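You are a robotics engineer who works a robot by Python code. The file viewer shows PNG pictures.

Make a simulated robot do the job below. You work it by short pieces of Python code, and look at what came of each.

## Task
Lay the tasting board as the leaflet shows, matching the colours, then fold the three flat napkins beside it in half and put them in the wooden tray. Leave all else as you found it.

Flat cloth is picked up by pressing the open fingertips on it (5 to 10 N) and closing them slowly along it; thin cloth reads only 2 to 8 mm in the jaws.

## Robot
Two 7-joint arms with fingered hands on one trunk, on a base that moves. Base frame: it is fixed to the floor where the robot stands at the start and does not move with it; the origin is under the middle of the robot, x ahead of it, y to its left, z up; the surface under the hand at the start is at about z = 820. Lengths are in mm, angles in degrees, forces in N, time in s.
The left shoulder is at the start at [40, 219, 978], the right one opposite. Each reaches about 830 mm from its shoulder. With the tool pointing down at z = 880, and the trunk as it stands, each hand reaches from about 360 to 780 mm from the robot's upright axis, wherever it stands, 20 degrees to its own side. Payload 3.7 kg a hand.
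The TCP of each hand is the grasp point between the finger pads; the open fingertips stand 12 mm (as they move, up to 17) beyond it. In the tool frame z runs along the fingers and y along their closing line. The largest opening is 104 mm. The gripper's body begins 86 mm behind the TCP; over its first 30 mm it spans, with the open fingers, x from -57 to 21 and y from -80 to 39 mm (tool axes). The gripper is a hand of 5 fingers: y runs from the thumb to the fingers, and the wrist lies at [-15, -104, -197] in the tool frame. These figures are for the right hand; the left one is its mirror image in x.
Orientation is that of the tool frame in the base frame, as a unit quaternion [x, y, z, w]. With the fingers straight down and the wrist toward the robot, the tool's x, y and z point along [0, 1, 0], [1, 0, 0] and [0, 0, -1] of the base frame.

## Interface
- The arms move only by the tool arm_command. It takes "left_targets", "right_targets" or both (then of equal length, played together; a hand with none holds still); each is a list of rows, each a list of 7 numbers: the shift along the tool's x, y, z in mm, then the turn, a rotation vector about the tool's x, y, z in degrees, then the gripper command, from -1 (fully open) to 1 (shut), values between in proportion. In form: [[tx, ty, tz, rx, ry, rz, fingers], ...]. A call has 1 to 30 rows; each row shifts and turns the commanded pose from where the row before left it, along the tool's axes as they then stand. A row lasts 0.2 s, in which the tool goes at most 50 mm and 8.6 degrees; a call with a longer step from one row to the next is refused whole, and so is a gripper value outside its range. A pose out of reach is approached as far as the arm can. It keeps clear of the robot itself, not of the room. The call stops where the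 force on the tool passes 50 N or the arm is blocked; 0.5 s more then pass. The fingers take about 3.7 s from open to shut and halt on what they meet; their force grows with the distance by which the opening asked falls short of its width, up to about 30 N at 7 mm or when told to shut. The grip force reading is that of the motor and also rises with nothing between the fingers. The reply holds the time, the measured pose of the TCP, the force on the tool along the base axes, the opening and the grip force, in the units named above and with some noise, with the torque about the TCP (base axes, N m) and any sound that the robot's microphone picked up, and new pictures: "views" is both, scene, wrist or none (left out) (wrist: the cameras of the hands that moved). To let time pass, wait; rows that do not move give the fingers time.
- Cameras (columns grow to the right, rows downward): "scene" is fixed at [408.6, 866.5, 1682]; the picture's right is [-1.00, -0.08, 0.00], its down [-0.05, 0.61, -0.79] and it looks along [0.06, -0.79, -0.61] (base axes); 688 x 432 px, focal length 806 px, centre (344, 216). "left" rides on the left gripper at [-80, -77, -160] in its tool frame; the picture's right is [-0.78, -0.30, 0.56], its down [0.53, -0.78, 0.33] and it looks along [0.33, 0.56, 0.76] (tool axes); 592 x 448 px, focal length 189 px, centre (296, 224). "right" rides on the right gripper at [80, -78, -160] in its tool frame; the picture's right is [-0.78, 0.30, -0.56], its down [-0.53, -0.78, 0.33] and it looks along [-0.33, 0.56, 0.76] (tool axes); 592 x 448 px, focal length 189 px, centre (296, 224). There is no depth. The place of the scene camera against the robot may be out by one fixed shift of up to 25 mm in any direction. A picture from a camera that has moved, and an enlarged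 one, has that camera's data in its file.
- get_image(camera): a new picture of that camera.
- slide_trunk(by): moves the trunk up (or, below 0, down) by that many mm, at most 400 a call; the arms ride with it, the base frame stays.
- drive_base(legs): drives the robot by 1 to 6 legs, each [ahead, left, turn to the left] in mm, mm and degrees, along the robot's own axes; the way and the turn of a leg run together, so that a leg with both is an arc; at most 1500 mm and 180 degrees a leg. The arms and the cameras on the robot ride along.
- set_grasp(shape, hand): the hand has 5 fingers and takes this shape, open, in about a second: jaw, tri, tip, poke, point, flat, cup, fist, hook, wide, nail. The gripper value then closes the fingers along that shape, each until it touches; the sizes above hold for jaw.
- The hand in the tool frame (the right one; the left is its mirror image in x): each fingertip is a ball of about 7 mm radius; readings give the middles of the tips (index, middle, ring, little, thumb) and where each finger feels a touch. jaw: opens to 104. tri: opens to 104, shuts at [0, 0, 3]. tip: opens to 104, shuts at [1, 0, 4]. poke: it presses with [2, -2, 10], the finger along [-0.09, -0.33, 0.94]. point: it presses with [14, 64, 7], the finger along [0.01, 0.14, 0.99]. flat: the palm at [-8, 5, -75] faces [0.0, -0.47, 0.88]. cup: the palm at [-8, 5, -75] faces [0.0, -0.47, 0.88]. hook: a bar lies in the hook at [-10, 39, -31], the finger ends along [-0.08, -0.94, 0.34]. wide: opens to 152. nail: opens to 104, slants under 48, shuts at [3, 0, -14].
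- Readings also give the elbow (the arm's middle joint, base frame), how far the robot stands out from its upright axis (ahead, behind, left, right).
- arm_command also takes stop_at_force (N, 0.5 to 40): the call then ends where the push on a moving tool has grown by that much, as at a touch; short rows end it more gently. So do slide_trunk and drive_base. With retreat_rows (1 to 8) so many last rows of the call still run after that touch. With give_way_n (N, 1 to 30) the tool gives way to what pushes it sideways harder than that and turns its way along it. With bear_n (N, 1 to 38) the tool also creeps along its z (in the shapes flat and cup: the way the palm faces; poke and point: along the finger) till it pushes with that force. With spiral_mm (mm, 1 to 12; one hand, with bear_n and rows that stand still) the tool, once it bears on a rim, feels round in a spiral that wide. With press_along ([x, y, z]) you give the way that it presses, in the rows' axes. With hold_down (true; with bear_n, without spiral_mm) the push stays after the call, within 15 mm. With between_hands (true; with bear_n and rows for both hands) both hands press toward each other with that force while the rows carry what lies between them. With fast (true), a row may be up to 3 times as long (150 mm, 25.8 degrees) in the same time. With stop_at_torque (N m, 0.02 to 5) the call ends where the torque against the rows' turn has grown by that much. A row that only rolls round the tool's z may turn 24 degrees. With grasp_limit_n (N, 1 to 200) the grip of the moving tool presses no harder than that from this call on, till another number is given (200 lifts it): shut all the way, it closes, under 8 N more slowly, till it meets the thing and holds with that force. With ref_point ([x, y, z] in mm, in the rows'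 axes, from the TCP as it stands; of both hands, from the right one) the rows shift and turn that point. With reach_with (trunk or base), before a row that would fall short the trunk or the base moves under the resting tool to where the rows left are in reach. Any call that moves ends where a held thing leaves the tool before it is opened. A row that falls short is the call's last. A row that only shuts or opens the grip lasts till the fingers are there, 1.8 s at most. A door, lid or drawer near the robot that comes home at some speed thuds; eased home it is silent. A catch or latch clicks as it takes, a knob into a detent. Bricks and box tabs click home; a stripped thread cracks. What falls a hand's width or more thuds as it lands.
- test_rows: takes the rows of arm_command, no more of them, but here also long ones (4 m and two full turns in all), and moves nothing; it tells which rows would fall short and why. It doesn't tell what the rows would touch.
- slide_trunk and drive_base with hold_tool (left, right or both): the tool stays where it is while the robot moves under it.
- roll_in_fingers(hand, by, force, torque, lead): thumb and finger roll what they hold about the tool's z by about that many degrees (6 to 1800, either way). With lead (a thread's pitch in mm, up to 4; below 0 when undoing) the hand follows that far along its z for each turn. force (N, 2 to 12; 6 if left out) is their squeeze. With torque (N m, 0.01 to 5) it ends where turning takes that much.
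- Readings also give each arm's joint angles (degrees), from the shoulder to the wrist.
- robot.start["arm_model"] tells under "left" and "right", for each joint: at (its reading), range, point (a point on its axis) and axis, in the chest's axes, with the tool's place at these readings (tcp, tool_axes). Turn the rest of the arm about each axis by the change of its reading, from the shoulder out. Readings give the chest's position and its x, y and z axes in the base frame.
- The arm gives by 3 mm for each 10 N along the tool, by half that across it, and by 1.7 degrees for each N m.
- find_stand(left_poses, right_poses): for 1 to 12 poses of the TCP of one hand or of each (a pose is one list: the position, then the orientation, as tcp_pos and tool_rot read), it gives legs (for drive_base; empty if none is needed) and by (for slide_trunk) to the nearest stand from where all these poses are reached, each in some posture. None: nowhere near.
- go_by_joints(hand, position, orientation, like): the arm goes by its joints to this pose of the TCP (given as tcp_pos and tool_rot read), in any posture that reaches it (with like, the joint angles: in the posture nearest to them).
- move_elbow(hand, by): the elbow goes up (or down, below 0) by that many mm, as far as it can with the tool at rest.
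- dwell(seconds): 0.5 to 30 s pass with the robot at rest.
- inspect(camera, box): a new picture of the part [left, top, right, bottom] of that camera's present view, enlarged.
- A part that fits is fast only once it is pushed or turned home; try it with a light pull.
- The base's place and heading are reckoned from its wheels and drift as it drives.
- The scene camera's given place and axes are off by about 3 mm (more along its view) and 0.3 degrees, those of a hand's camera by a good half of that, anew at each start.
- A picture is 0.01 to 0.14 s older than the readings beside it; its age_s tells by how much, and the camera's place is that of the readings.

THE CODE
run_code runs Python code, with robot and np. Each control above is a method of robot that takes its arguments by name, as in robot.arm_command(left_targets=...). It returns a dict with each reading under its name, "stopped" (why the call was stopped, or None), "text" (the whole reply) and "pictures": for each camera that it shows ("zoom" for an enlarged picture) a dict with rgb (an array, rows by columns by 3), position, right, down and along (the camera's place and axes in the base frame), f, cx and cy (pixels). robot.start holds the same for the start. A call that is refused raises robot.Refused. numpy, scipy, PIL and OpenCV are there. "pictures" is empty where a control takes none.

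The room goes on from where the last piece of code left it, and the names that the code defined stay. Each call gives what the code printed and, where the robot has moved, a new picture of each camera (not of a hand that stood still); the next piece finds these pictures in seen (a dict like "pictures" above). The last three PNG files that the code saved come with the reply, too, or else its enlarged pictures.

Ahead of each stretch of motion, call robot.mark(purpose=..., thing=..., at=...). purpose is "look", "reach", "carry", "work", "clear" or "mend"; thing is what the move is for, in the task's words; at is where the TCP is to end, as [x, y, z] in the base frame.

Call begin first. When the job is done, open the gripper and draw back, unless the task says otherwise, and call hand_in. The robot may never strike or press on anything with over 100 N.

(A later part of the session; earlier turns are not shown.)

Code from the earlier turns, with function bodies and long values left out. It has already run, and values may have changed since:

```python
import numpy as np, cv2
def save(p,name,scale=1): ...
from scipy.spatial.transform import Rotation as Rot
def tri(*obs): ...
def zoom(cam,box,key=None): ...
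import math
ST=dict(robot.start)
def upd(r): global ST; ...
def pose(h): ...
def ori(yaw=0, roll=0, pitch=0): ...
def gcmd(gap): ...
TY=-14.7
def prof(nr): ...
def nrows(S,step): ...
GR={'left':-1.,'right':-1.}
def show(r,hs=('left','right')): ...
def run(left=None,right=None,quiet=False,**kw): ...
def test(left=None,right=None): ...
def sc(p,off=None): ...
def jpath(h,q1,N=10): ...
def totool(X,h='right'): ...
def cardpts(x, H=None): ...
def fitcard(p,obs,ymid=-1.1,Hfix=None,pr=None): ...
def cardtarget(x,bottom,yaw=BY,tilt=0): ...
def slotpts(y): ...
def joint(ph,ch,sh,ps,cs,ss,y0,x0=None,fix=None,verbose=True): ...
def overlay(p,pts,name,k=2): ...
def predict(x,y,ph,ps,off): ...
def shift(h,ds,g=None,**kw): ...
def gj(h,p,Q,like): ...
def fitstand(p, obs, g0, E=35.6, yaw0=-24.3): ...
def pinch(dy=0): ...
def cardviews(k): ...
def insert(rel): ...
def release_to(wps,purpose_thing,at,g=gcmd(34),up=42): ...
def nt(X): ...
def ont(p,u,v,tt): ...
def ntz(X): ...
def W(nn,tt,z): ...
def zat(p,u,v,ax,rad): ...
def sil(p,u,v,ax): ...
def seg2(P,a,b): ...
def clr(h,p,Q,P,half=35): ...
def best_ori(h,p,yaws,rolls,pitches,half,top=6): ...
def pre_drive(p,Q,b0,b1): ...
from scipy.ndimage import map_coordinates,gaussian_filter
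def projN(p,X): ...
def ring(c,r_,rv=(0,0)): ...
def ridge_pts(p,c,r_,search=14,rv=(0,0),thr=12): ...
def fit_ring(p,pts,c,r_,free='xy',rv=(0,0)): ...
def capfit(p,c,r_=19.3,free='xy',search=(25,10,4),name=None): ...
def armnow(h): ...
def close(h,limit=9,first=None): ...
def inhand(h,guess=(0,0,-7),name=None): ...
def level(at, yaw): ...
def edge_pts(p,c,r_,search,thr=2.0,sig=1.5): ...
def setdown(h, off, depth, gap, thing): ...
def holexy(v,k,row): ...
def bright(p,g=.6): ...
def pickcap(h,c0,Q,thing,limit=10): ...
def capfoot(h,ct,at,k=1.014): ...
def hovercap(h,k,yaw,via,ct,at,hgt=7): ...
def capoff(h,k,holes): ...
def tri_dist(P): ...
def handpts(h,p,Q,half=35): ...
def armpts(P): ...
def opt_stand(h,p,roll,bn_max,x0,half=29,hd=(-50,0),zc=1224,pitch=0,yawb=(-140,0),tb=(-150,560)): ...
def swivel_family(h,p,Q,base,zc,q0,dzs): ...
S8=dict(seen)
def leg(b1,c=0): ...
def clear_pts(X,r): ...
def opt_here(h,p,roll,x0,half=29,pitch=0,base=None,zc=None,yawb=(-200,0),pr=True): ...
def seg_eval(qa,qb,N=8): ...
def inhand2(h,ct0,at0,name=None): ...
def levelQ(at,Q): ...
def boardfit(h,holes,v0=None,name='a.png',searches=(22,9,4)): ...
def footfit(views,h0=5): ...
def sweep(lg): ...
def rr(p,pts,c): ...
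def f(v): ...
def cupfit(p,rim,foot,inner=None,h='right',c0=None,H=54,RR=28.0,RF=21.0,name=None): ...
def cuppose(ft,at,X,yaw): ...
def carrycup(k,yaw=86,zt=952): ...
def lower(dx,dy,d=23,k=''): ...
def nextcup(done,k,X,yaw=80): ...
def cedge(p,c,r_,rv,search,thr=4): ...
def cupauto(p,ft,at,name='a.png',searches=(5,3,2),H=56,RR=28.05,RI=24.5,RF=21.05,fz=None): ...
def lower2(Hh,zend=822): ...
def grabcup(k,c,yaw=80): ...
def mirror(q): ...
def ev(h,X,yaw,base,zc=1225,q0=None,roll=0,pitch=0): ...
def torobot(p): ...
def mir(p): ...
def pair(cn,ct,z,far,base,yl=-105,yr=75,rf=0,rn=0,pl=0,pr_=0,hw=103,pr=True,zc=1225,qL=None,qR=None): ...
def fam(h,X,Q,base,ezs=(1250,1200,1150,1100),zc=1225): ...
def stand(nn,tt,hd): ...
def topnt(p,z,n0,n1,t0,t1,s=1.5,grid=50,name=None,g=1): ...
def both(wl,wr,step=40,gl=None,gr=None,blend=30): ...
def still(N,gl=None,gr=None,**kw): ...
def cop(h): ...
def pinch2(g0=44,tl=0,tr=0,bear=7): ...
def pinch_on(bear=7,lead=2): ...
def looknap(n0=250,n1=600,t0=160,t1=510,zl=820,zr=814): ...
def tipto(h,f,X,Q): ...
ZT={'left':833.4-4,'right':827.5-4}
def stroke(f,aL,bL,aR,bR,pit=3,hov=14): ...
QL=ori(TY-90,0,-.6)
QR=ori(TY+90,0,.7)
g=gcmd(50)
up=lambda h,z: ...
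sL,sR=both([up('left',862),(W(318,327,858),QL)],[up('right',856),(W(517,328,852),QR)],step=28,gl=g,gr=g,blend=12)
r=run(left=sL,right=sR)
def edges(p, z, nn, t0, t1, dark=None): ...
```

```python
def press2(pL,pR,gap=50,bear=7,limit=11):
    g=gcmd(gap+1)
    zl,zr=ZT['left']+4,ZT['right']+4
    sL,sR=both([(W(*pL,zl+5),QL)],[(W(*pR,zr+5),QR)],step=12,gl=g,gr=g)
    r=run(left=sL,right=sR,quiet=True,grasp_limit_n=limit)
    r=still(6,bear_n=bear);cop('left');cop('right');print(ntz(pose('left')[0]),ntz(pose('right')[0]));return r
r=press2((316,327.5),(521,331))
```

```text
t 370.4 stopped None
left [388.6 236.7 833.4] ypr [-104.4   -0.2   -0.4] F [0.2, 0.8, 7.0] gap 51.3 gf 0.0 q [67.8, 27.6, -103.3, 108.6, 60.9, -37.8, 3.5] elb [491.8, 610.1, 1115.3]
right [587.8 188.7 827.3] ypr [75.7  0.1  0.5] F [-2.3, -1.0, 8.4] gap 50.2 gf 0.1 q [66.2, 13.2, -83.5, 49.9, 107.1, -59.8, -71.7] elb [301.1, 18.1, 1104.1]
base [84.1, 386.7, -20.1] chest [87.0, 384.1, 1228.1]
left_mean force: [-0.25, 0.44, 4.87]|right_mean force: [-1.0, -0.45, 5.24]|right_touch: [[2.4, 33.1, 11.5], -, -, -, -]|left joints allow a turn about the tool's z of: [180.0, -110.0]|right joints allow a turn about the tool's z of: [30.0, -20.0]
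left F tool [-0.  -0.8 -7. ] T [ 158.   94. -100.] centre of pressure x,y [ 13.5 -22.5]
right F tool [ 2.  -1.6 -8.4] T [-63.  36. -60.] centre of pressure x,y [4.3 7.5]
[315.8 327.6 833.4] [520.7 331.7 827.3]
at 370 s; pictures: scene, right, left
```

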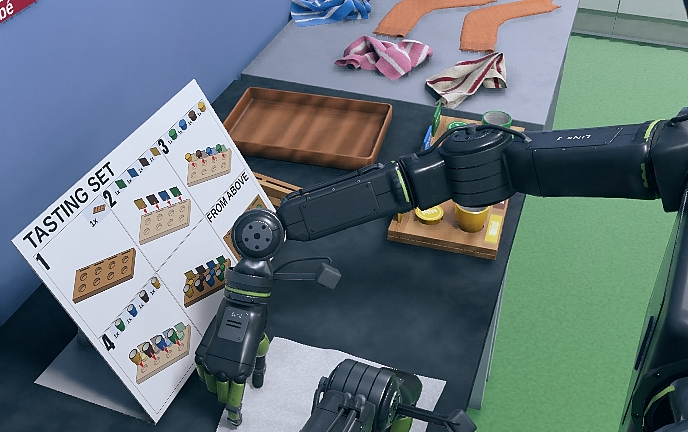

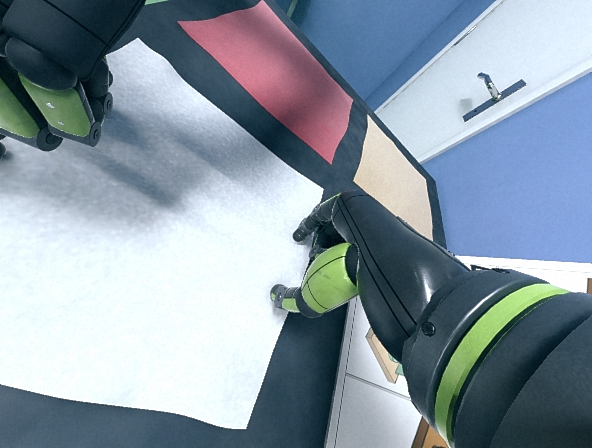

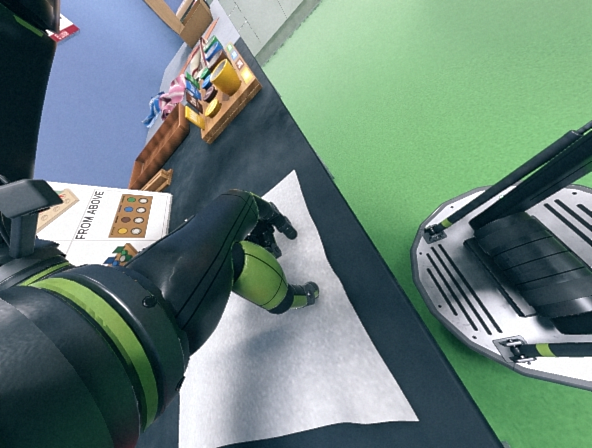

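```python
def shut2(tl,tr,bear=6.5,limit=11):
    L=[[0,0,0,tl,0,0,1]]+[[0,0,0,0,0,0,1]]*3;R=[[0,0,0,tr,0,0,1]]+[[0,0,0,0,0,0,1]]*3
    r=upd(robot.arm_command(left_targets=L,right_targets=R,bear_n=bear,grasp_limit_n=limit));GR['left']=GR['right']=1.;show(r);cop('left');cop('right')
    print([ST['left_fingertips'][i] for i in(0,4)],[ST['right_fingertips'][i] for i in(0,4)]);return r
robot.mark(purpose='work',thing='white napkin',at=[float(x) for x in pose('right')[0]])
r=shut2(.35,-.05);looknap()
```

```text
t 371.7 stopped None
left [388.6 237.1 833.9] ypr [-104.5   -0.3   -0.5] F [-1.4, 0.7, 6.1] gap 37.7 gf 0.1 q [67.9, 27.7, -103.3, 108.6, 61.2, -37.7, 3.3] elb [491.8, 610.1, 1115.3]
right [588.8 191.5 827.7] ypr [75.7  0.1  0.5] F [0.0, 3.1, 5.6] gap 34.2 gf 0.1 q [66.2, 13.1, -83.5, 49.9, 107.2, -59.8, -71.7] elb [301.9, 18.0, 1104.0]
base [84.1, 386.7, -20.1] chest [87.6, 385.1, 1227.8]
left_mean force: [-1.28, -0.49, 6.34]|left_touch: [-, -, -, -, [-3.8, -28.0, 11.1]]|right_mean force: [-0.93, 1.64, 6.56]|right_touch: [[1.9, 28.8, 13.4], -, -, -, -]|left joints allow a turn about the tool's z of: [180.0, -100.0]|right joints allow a turn about the tool's z of: [30.0, -20.0]
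left F tool [-1.6 -0.3 -6.1] T [238.  84. -80.] centre of pressure x,y [ 13.7 -39. ]
right F tool [ 0.8  3.  -5.6] T [-165.   42.  -21.] centre of pressure x,y [ 7.4 29.3]
[[-0.7, 26.6, 4.1], [-0.2, -23.7, 2.4]] [[-1.3, 26.2, 3.8], [-0.5, -23.6, 3.2]]
at 373 s; pictures: scene, right, left, a.png, b.png
```

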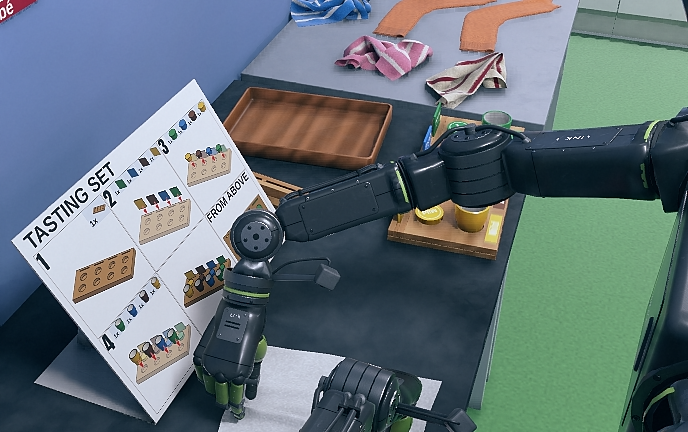

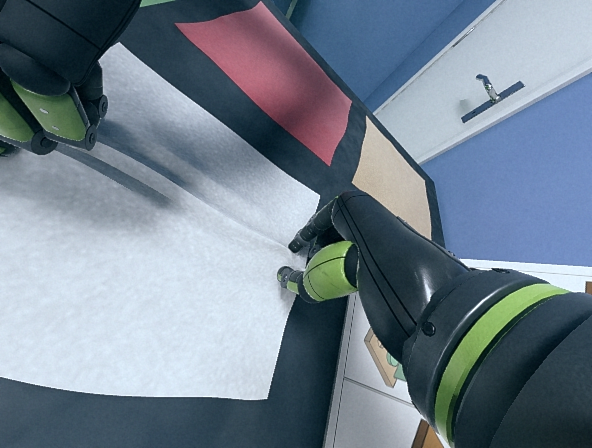

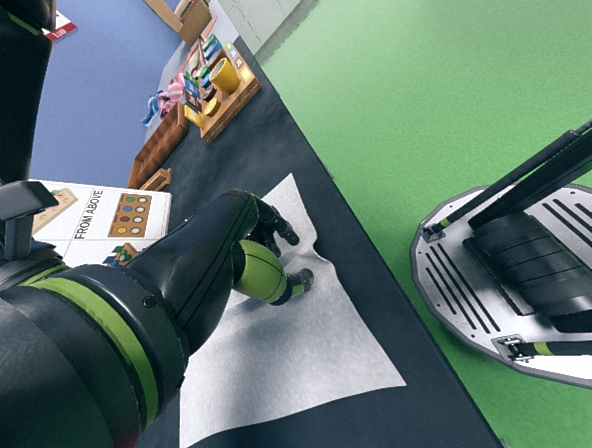

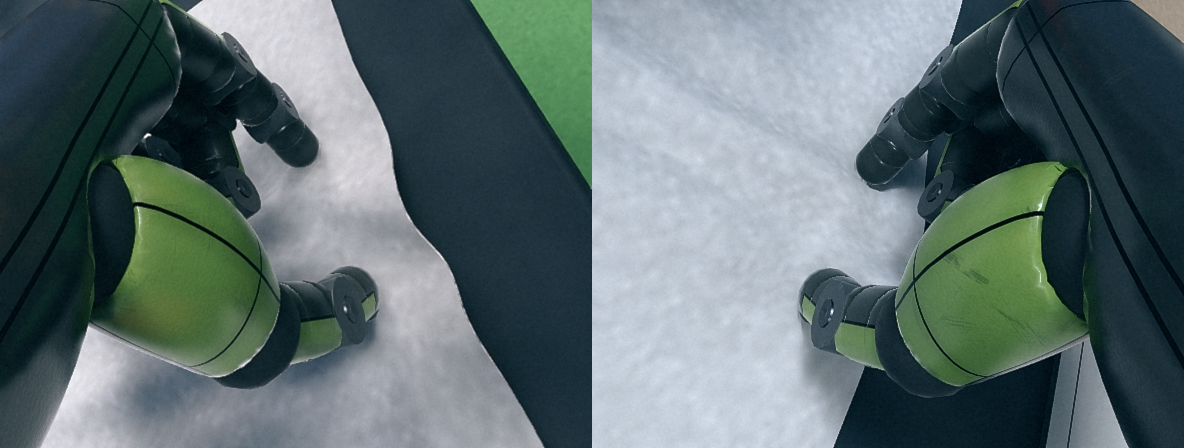

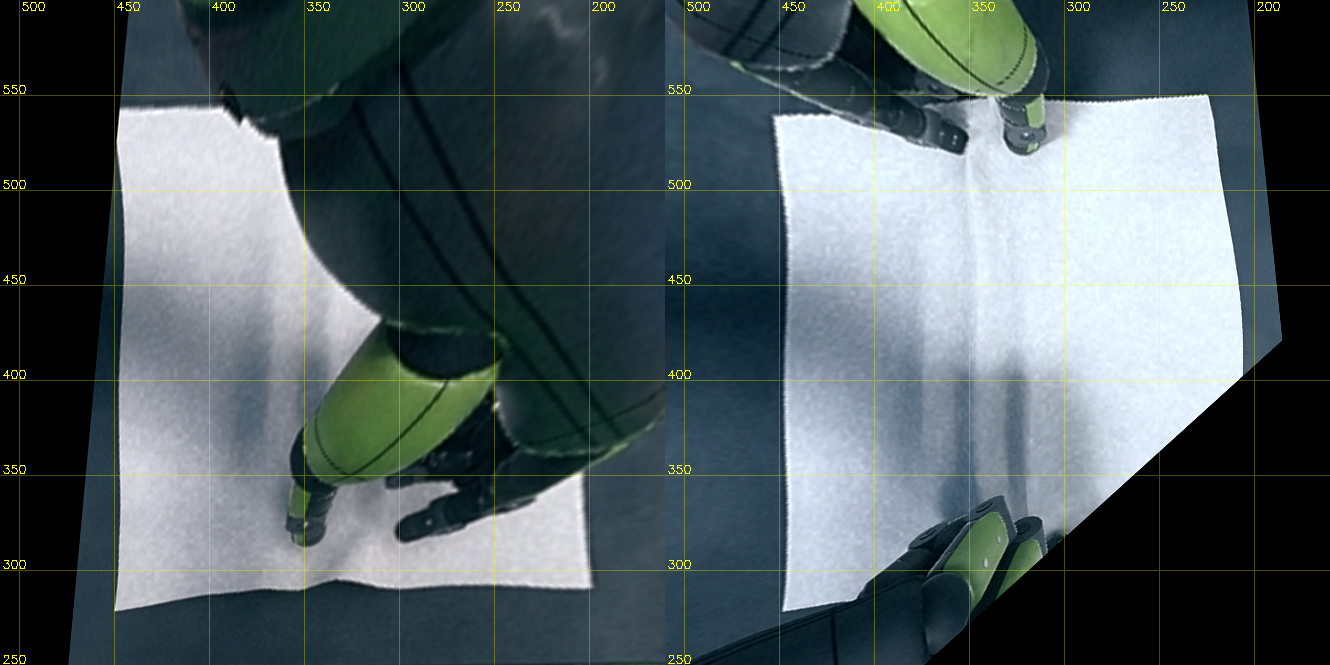

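```python
r=upd(robot.dwell(seconds=.5));show(r);cop('left');cop('right')
print([ST['left_fingertips'][i] for i in(0,4)],[ST['right_fingertips'][i] for i in(0,4)]);looknap()
```

```text
t 374.2 stopped None
left [388.4 236.9 832.5] ypr [-104.5   -0.3   -0.4] F [-0.4, -0.4, 3.0] gap 11.0 gf 10.5 q [67.7, 27.6, -103.3, 108.6, 60.9, -37.8, 3.5] elb [492.0, 610.0, 1114.0]
right [588.6 190.  827.7] ypr [75.6  0.2  0.6] F [-0.1, 1.0, 6.4] gap 0.0 gf 11.2 q [66.3, 13.3, -83.6, 50.3, 107.0, -59.7, -71.3] elb [301.1, 17.0, 1104.9]
base [84.1, 386.7, -20.1] chest [87.9, 384.3, 1227.9]
left_mean force: [0.66, -0.53, 3.38]|right_mean force: [-0.3, 1.15, 6.5]|right_touch: [[3.6, 9.4, 12.6], -, -, -, -]
left F tool [-0.3  0.5 -3. ] T [ -5.  22. -20.] centre of pressure x,y [7.3 1.6]
right F tool [ 0.4  0.9 -6.4] T [-44.  32.  10.] centre of pressure x,y [5.  6.8]
[[-1.1, 9.6, 2.1], [-0.2, -4.3, 1.4]] [[1.3, 6.4, 5.4], [2.0, -7.2, 2.5]]
at 374 s; pictures: scene, right, left, a.png, b.png
```

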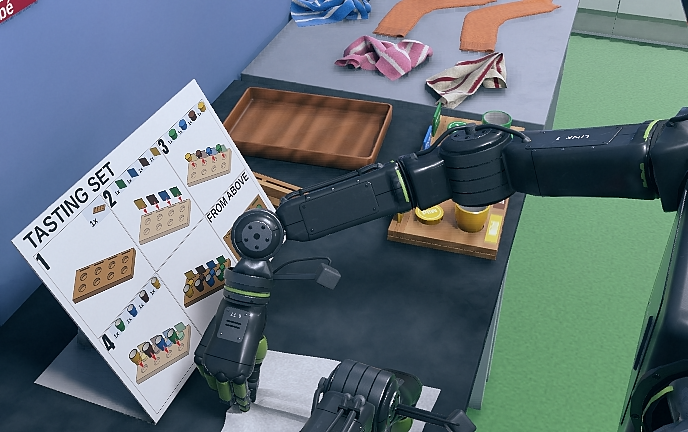

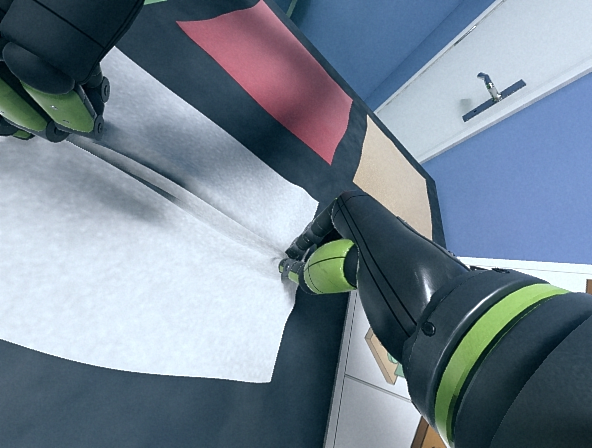

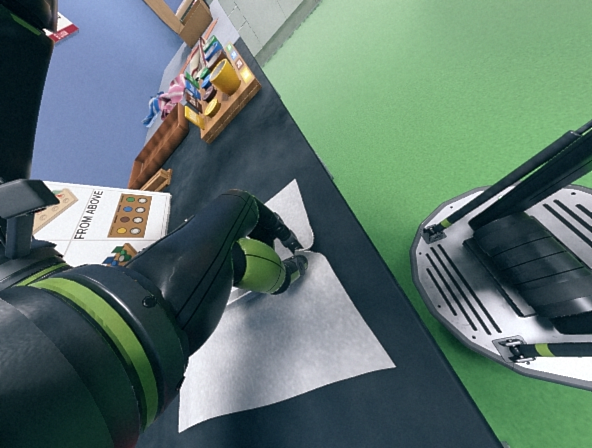

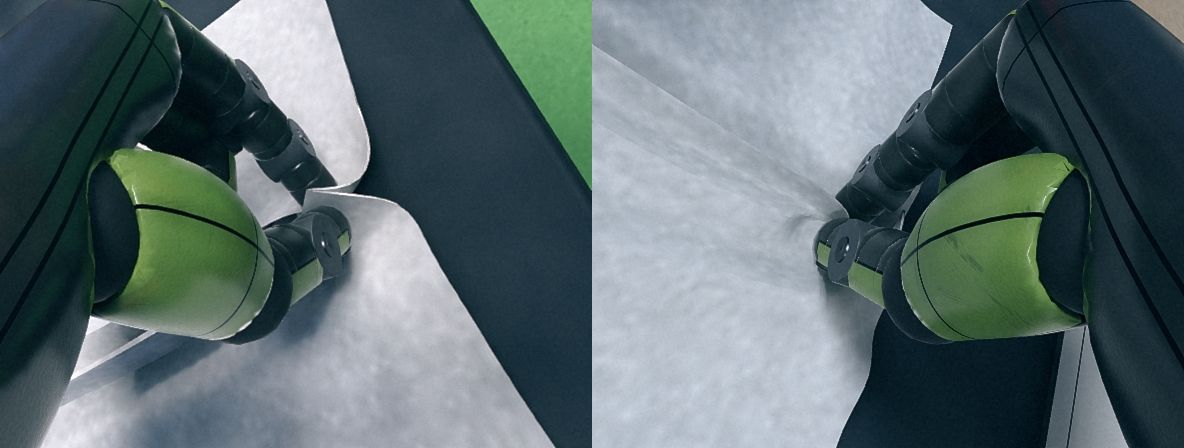

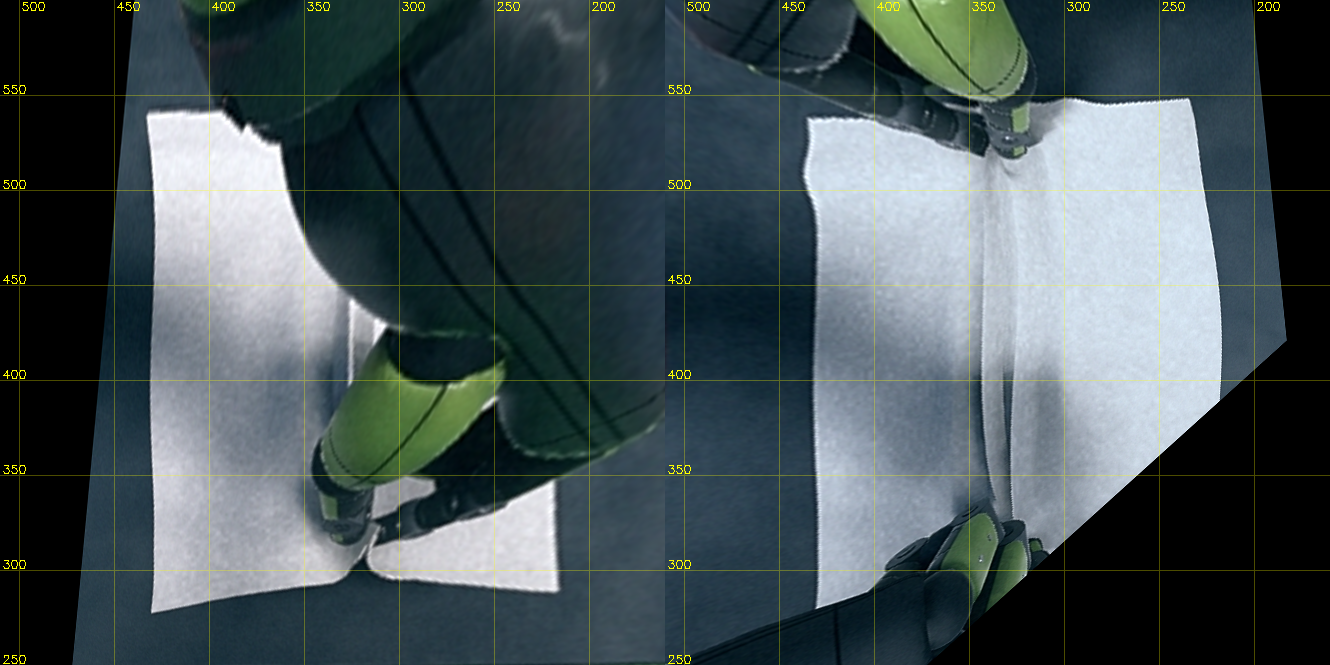

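```python
pl_,Rl=pose('left');pr_,Rr_=pose('right')
robot.mark(purpose='work',thing='white napkin',at=[float(x) for x in pr_+[0,0,30]])
r=run(left=[(pl_+[0,0,z],Rl,1) for z in (3,9,18,30)],right=[(pr_+[0,0,z+1],Rr_,1) for z in (3,9,18,30)],grasp_limit_n=8)
print([ST['left_fingertips'][i] for i in(0,4)],[ST['right_fingertips'][i] for i in(0,4)]);looknap()
```

```text
t 375.5 stopped None
left [388.2 236.9 860.7] ypr [-104.5   -0.3   -0.2] F [-0.5, -0.3, -0.3] gap 6.7 gf 8.2 q [70.5, 28.5, -101.6, 112.2, 62.7, -40.7, 5.0] elb [496.9, 612.1, 1128.0]
right [587.8 187.9 855.3] ypr [75.6  0.2  1. ] F [0.3, 0.2, 0.0] gap 0.0 gf 8.7 q [68.6, 15.6, -83.2, 55.4, 105.9, -61.1, -66.9] elb [299.8, 4.9, 1116.8]
base [84.1, 386.7, -20.1] chest [89.0, 383.6, 1227.7]
left joints allow a turn about the tool's z of: [180.0, -100.0]|right joints allow a turn about the tool's z of: [190.0, -30.0]
[[-0.5, 9.7, 2.7], [0.4, -5.4, 2.3]] [[5.5, 2.9, 4.2], [-3.1, -6.8, 2.1]]
at 376 s; pictures: scene, right, left, a.png, b.png
```

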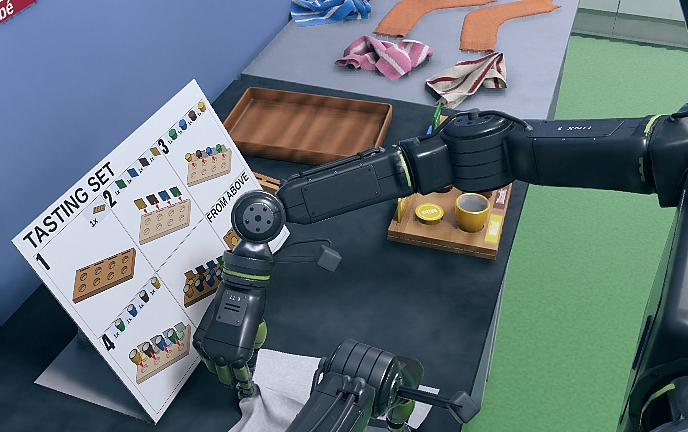

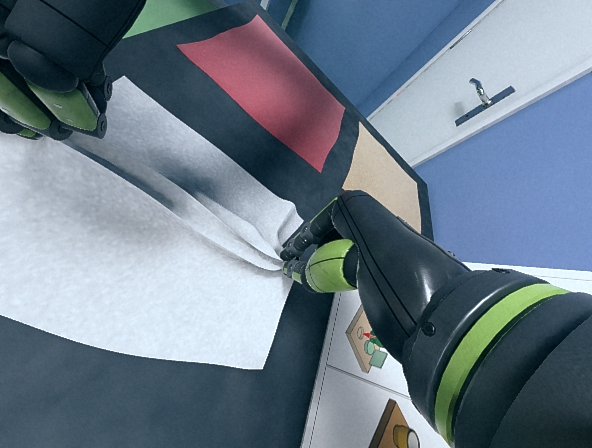

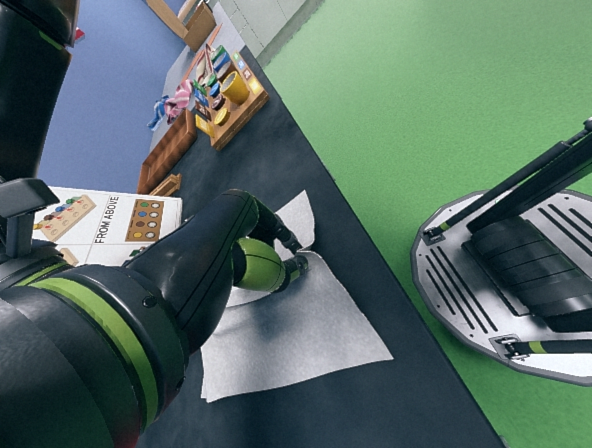

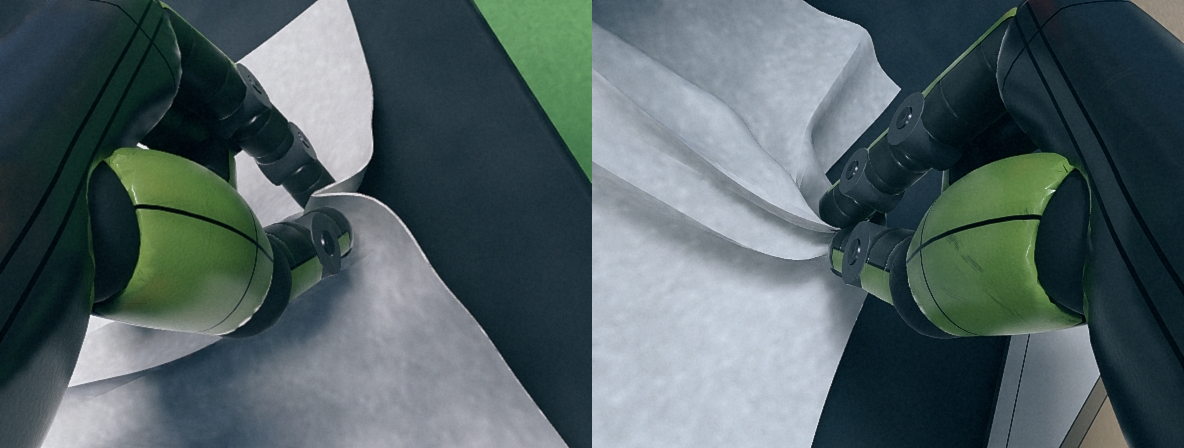

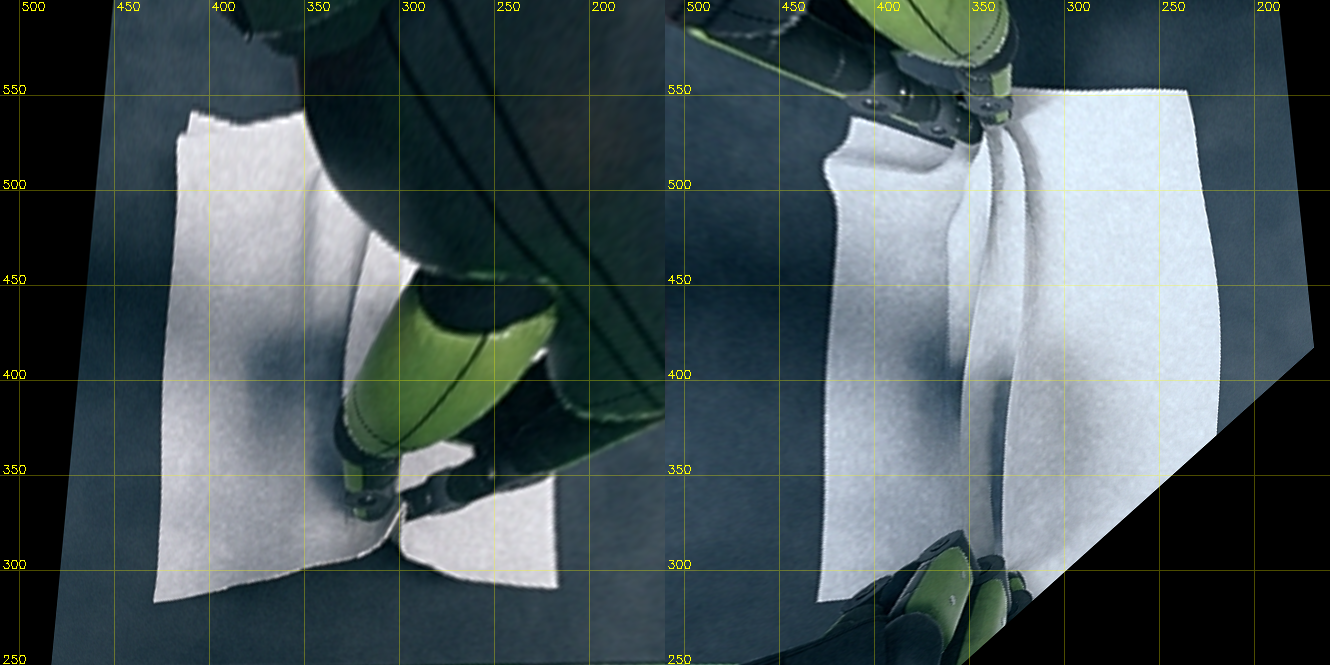

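```python
qL=np.array(ST['left_joint angles']);qR=np.array(ST['right_joint angles'])
for base in [(220,-105,-22),(228,-110,-20),(228,-110,-24)]:
    for ro in (0,10):
        for ct,z in ((-380,1040),(-432,940),(-302,835)):
            pair(702,ct,z,'right',base,rf=ro,qL=qL,qR=qR)
    print()
p=S8['right'];save(np.hstack([topnt(sc(seen['scene']),850,500,950,-560,-150,1.6),topnt(sc(seen['scene']),820,500,950,-560,-150,1.6)]),'a.png')
```

```text
right (220, -105, -22) (702, -380, 1040) L e0 m17 lf149 w266 q[ 88  -6 -85  76  87 -57  -1] | R e0 m16 lf310 w62 q[ 88  16 -71  18 109 -97 -92] aa 24
right (220, -105, -22) (702, -432, 940) L e0 m6 lf142 w267 q[ 75 -17 -87  58  80 -52 -10] | R e16 m6 lf368 w71 q[  80   16  -62    8   99  -93 -107] aa 23
right (220, -105, -22) (702, -302, 835) L e0 m29 lf86 w266 q[ 55   6 -81  82  63 -53 -12] | R e10 m6 lf259 w71 q[  70    4  -69    8  106  -78 -103] aa 83
right (220, -105, -22) (702, -380, 1040) L e0 m17 lf149 w266 q[ 88  -6 -85  76  87 -57  -1] | R e0 m31 lf310 w82 q[ 83  30 -69  47 110 -84 -85] aa 61
right (220, -105, -22) (702, -432, 940) L e0 m6 lf142 w267 q[ 75 -17 -87  58  80 -52 -10] | R e0 m29 lf366 w82 q[  74   27  -62   31  103  -84 -102] aa 46
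right (220, -105, -22) (702, -302, 835) L e0 m29 lf86 w266 q[ 55   6 -81  82  63 -53 -12] | R e0 m34 lf255 w82 q[ 61  16 -57  36  92 -70 -95] aa 70

right (228, -110, -20) (702, -380, 1040) L e0 m15 lf149 w266 q[ 88  -8 -86  77  88 -57  -1] | R e0 m23 lf310 w62 q[ 87  27 -75  36 115 -92 -84] aa 50
right (228, -110, -20) (702, -432, 940) L e0 m4 lf140 w267 q[ 75 -19 -88  59  80 -52  -9] | R e3 m8 lf368 w65 q[  79   19  -62   10  100  -94 -106] aa 21
right (228, -110, -20) (702, -302, 835) L e0 m28 lf86 w266 q[ 55   5 -82  82  62 -54 -13] | R e0 m16 lf259 w62 q[ 67  10 -57  18  94 -79 -97] aa 90
right (228, -110, -20) (702, -380, 1040) L e0 m15 lf149 w266 q[ 88  -8 -86  77  88 -57  -1] | R e0 m33 lf310 w82 q[ 82  36 -69  55 110 -82 -81] aa 70
right (228, -110, -20) (702, -432, 940) L e0 m4 lf140 w267 q[ 75 -19 -88  59  80 -52  -9] | R e0 m33 lf366 w82 q[ 71  34 -63  43 105 -82 -96] aa 57
right (228, -110, -20) (702, -302, 835) L e0 m28 lf86 w266 q[ 55   5 -82  82  62 -54 -13] | R e0 m44 lf255 w82 q[ 59  22 -58  46  93 -68 -89] aa 70

right (228, -110, -24) (702, -380, 1040) L e0 m20 lf133 w262 q[ 87  -3 -85  81  85 -58   3] | R e0 m19 lf310 w62 q[ 88  15 -72  21 111 -96 -91] aa 30
right (228, -110, -24) (702, -432, 940) L e0 m10 lf123 w266 q[ 75 -13 -87  64  77 -52  -5] | R e14 m6 lf368 w71 q[  80   13  -66    8  103  -92 -106] aa 24
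right (228, -110, -24) (702, -302, 835) L e0 m32 lf80 w266 q[ 53   9 -79  86  59 -54 -10] | R e10 m6 lf259 w71 q[  70    2  -67    8  103  -78 -102] aa 84
right (228, -110, -24) (702, -380, 1040) L e0 m20 lf133 w262 q[ 87  -3 -85  81  85 -58   3] | R e0 m31 lf310 w82 q[ 83  28 -70  48 109 -84 -84] aa 63
right (228, -110, -24) (702, -432, 940) L e0 m10 lf123 w266 q[ 75 -13 -87  64  77 -52  -5] | R e0 m31 lf366 w82 q[  74   25  -63   33  104  -83 -101] aa 48
right (228, -110, -24) (702, -302, 835) L e0 m32 lf80 w266 q[ 53   9 -79  86  59 -54 -10] | R e0 m35 lf255 w82 q[ 62  14 -59  37  93 -70 -94] aa 70
at 376 s; pictures: a.png
```

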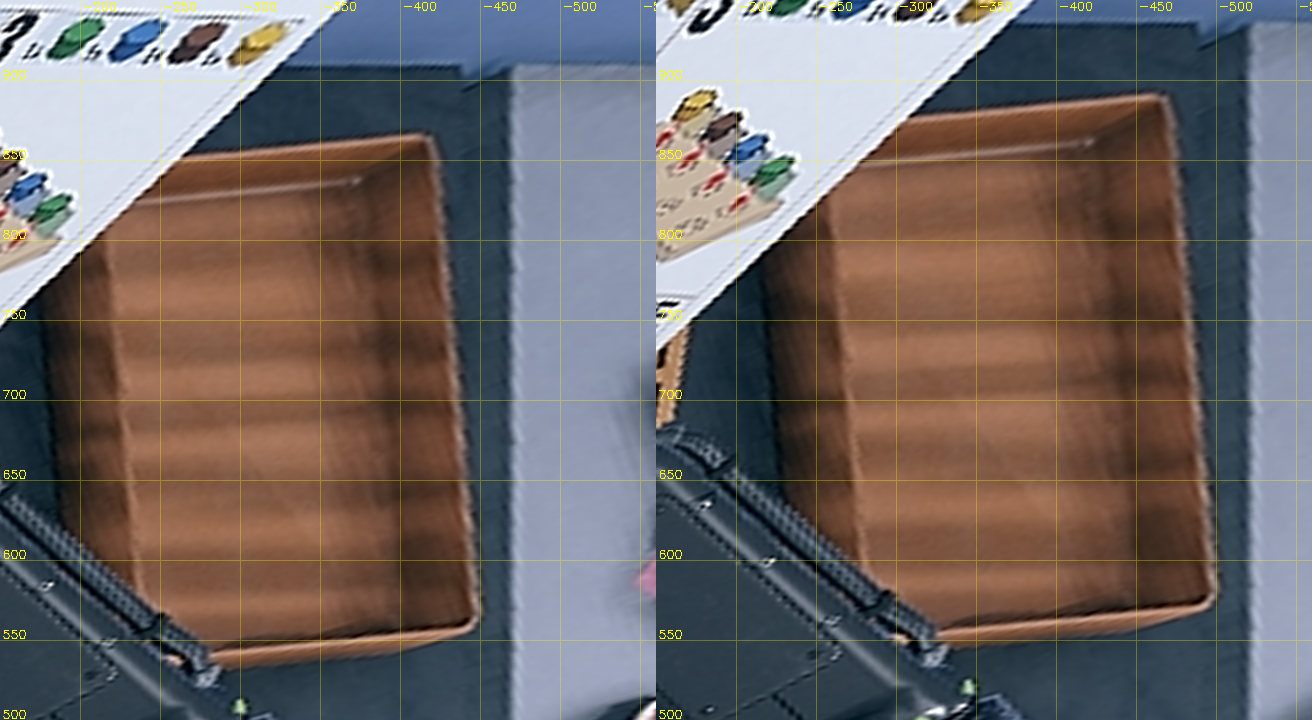

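```python
class Pair:
    def __init__(s):
        (s.pl,s.Rl),(s.pr,s.Rr)=pose('left'),pose('right');s.c=(s.pl+s.pr)/2;d=s.pr-s.pl
        s.a=math.degrees(math.atan2(d[1],d[0]));s.roll=0
    def at(s,c,a,roll=0,tilt=0):
        Rz=Rot.from_euler('z',a-s.a,degrees=True);c=np.array(c,float)
        u=np.array([math.cos(math.radians(a)),math.sin(math.radians(a)),0]);T=Rot.from_rotvec(np.radians(tilt)*u)
        return (c+Rz.apply(s.pl-s.c),T*Rz*s.Rl),(c+Rz.apply(s.pr-s.c),T*Rz*s.Rr*Rot.from_euler('y',-(roll-s.roll),degrees=True))
def pairseq(P,wps,step=36,blend=30,g=1.,nr=None):
    # wps: (centre, angle, roll, tilt); both hands share one timing
    K=np.array([np.r_[w[0],w[1]*4,w[2]*6,(w[3] if len(w)>3 else 0)*6] for w in wps],float)
    L=np.linalg.norm(np.diff(K,axis=0),axis=1)+1e-6;s=np.r_[0,np.cumsum(L)];N=max(int(s[-1]),8);u=np.linspace(0,s[-1],N+1)
    X=np.stack([np.interp(u,s,K[:,k]) for k in range(6)],1);w=int(min(blend,N/2-1))
    if w>1 and len(wps)>2:
        B=np.r_[2*X[0]-X[w:0:-1],X,2*X[-1]-X[-2:-w-2:-1]];k=np.ones(2*w+1)/(2*w+1);X=np.stack([np.convolve(B[:,j],k,'valid') for j in range(6)],1);X[0]=K[0];X[-1]=K[-1]
    s=np.r_[0,np.cumsum(np.linalg.norm(np.diff(X,axis=0),axis=1)+1e-9)];nr=nr or nrows(s[-1],step);f=prof(nr)[0]*s[-1]
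    Y=np.stack([np.interp(f,s,X[:,k]) for k in range(6)],1);sL=[];sR=[]
    for y in Y:
        a,b_=P.at(y[:3],y[3]/4,y[4]/6,y[5]/6);sL.append((*a,g));sR.append((*b_,g))
    return sL,sR
def frombase(X,b1):
    # where X (wanted once the base is at b1) lies while the base is where it is now
    b0=ST['robot x, y, heading'];Rz=Rot.from_euler('z',b0[2]-b1[2],degrees=True)
    return Rz.apply(np.array(X)-[b1[0],b1[1],0])+[b0[0],b0[1],0],b0[2]-b1[2]
bT=stand(226,-108,-23);TA=TY+5.5
P=Pair();C,da=frombase(W(685,-380,1042),bT);print(ntz(C),P.a,TA+da,np.linalg.norm(P.pl-P.pr))
robot.mark(purpose='work',thing='white napkin',at=[float(x) for x in P.at(C,TA+da,10)[1][0]])
sL,sR=pairseq(P,[(P.c,P.a,0),(P.c+[0,0,135],P.a,4),(np.r_[(P.c*.7+C*.3)[:2],1036],P.a,7),(C,TA+da,10)],step=34)
r=test(left=sL,right=sR);assert 'every row' in r['text']
r=run(left=sL,right=sR,grasp_limit_n=6);armnow('left');armnow('right')
print([ST['left_fingertips'][i] for i in(0,4)],[ST['right_fingertips'][i] for i in(0,4)])
```

```text
[ 455.4  147.  1042. ] -13.792835909070785 -6.300000000000001 205.59747080156407
TEST every row is in reach
left fingertips at the last pose, as now bent (base frame): [[374.0, 28.0, 1042.0], [385.0, 40.0, 1104.0], [402.0, 40.0, 1110.0], [414.0, 40.0, 1115.0], [376.0, 43.0, 1043.0]]
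right fingertips at the last pose, as now bent (base frame): [[575.0, 18.0, 1033.0], [577.0, 14.0, 1098.0], [592.0, 10.0, 1108.0], [603.0, 7.0, 1114.0], [582.0, 8.0, 1036.0]]
t 379.3 stopped None
left [ 375.6   37.1 1044.7] ypr [-96.9  -0.2  -0.2] F [-0.7, 0.0, -0.4] gap 4.3 gf 6.4 q [91.9, -5.0, -89.1, 84.1, 82.9, -54.5, 14.8] elb [476.9, 427.0, 1238.2]
right [ 579.3   15.  1038. ] ypr [83.4 -9.8  0.9] F [0.1, -0.2, 0.4] gap 0.0 gf 6.0 q [84.4, 33.2, -74.9, 57.5, 113.6, -82.4, -83.5] elb [253.9, -75.9, 1205.0]
base [84.1, 386.7, -20.1] chest [88.7, 381.5, 1226.6]
left joints allow a turn about the tool's z of: [60.0, -80.0]|right joints allow a turn about the tool's z of: [110.0, -40.0]
clear: hand leaf 308 strut 317 wall 522 | arm leaf 382 strut 392 wall 515 elbow ntz [ 356.  533. 1237.]
clear: hand leaf 143 strut 178 wall 334 | arm leaf 205 strut 226 wall 329 elbow ntz [ 269.  -10. 1205.]
[[-0.6, 10.1, 4.2], [0.4, -5.4, 2.3]] [[1.7, 4.5, 4.4], [-6.0, -6.9, 3.1]]
at 379 s; pictures: scene, right, left
```

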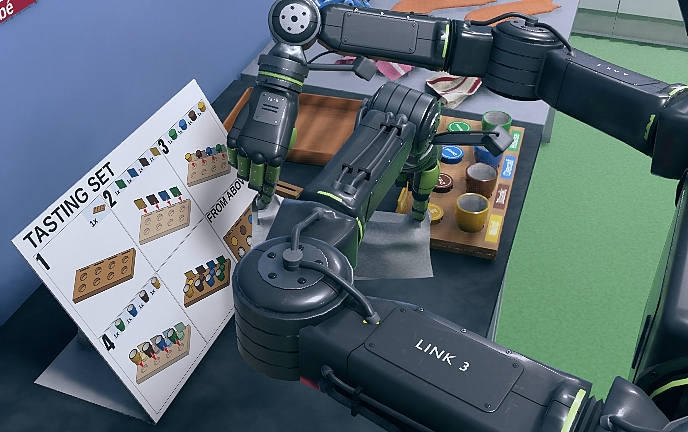

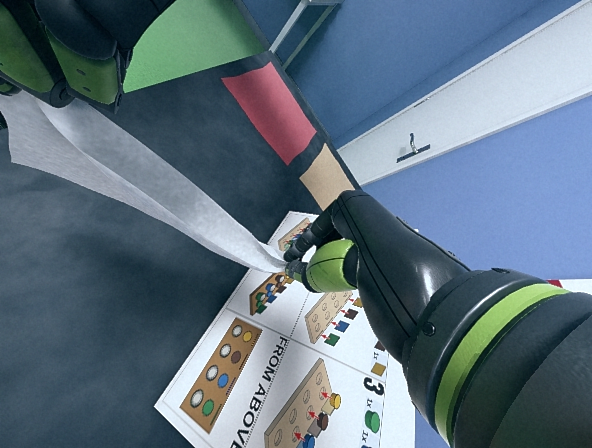

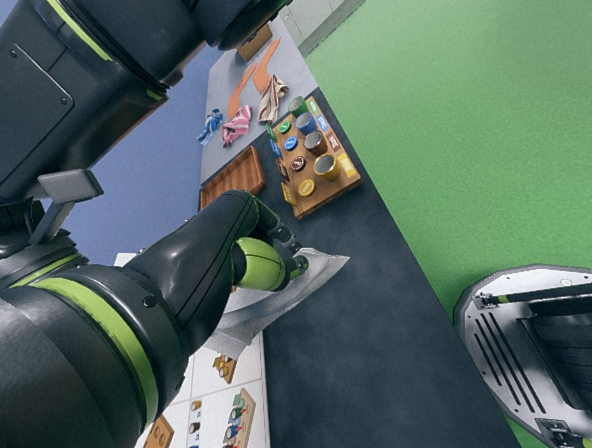

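```python
a=zoom('right',[0,70,330,320]);save(bright(a,.8),'a.png',2)
b_=zoom('left',[190,215,370,365]);save(bright(b_,.8),'b.png',2)
c_=zoom('scene',[230,170,450,300]);save(bright(c_,.8),'c.png',2)
print(tri((seen['left'],351,257),(sc(seen['scene']),433,277)))
lg=leg(bT);print(lg);sweep(lg)
```

```text
(array([350.9,  19.1, 913.6]), [1.6148820569109605, 1.614882056911081])
[301.1188760776831, -470.8838982753174, -2.8999999999999986]
[-17. 395.] -20 [array([ 354.,  131., 1045.]), array([ 353.,  534., 1238.]), array([ 557.,  162., 1038.]), array([ 265.,   -9., 1205.])]
[ 34. 296.] -21 [array([ 402.,   28., 1045.]), array([ 405.,  431., 1238.]), array([ 605.,   56., 1038.]), array([ 311., -111., 1205.])]
[ 83. 196.] -21 [array([ 449.,  -76., 1045.]), array([ 456.,  327., 1238.]), array([ 652.,  -50., 1038.]), array([ 357., -214., 1205.])]
[132.  95.] -22 [array([ 494., -180., 1045.]), array([ 506.,  222., 1238.]), array([ 698., -156., 1038.]), array([ 401., -318., 1205.])]
[179.  -6.] -22 [array([ 539., -285., 1045.]), array([ 555.,  117., 1238.]), array([ 743., -263., 1038.]), array([ 445., -422., 1205.])]
[ 226. -108.] -23 [array([ 583., -391., 1045.]), array([ 602.,   12., 1238.]), array([ 787., -371., 1038.]), array([ 487., -526., 1205.])]
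at 384 s; pictures: a.png, b.png, c.png
```

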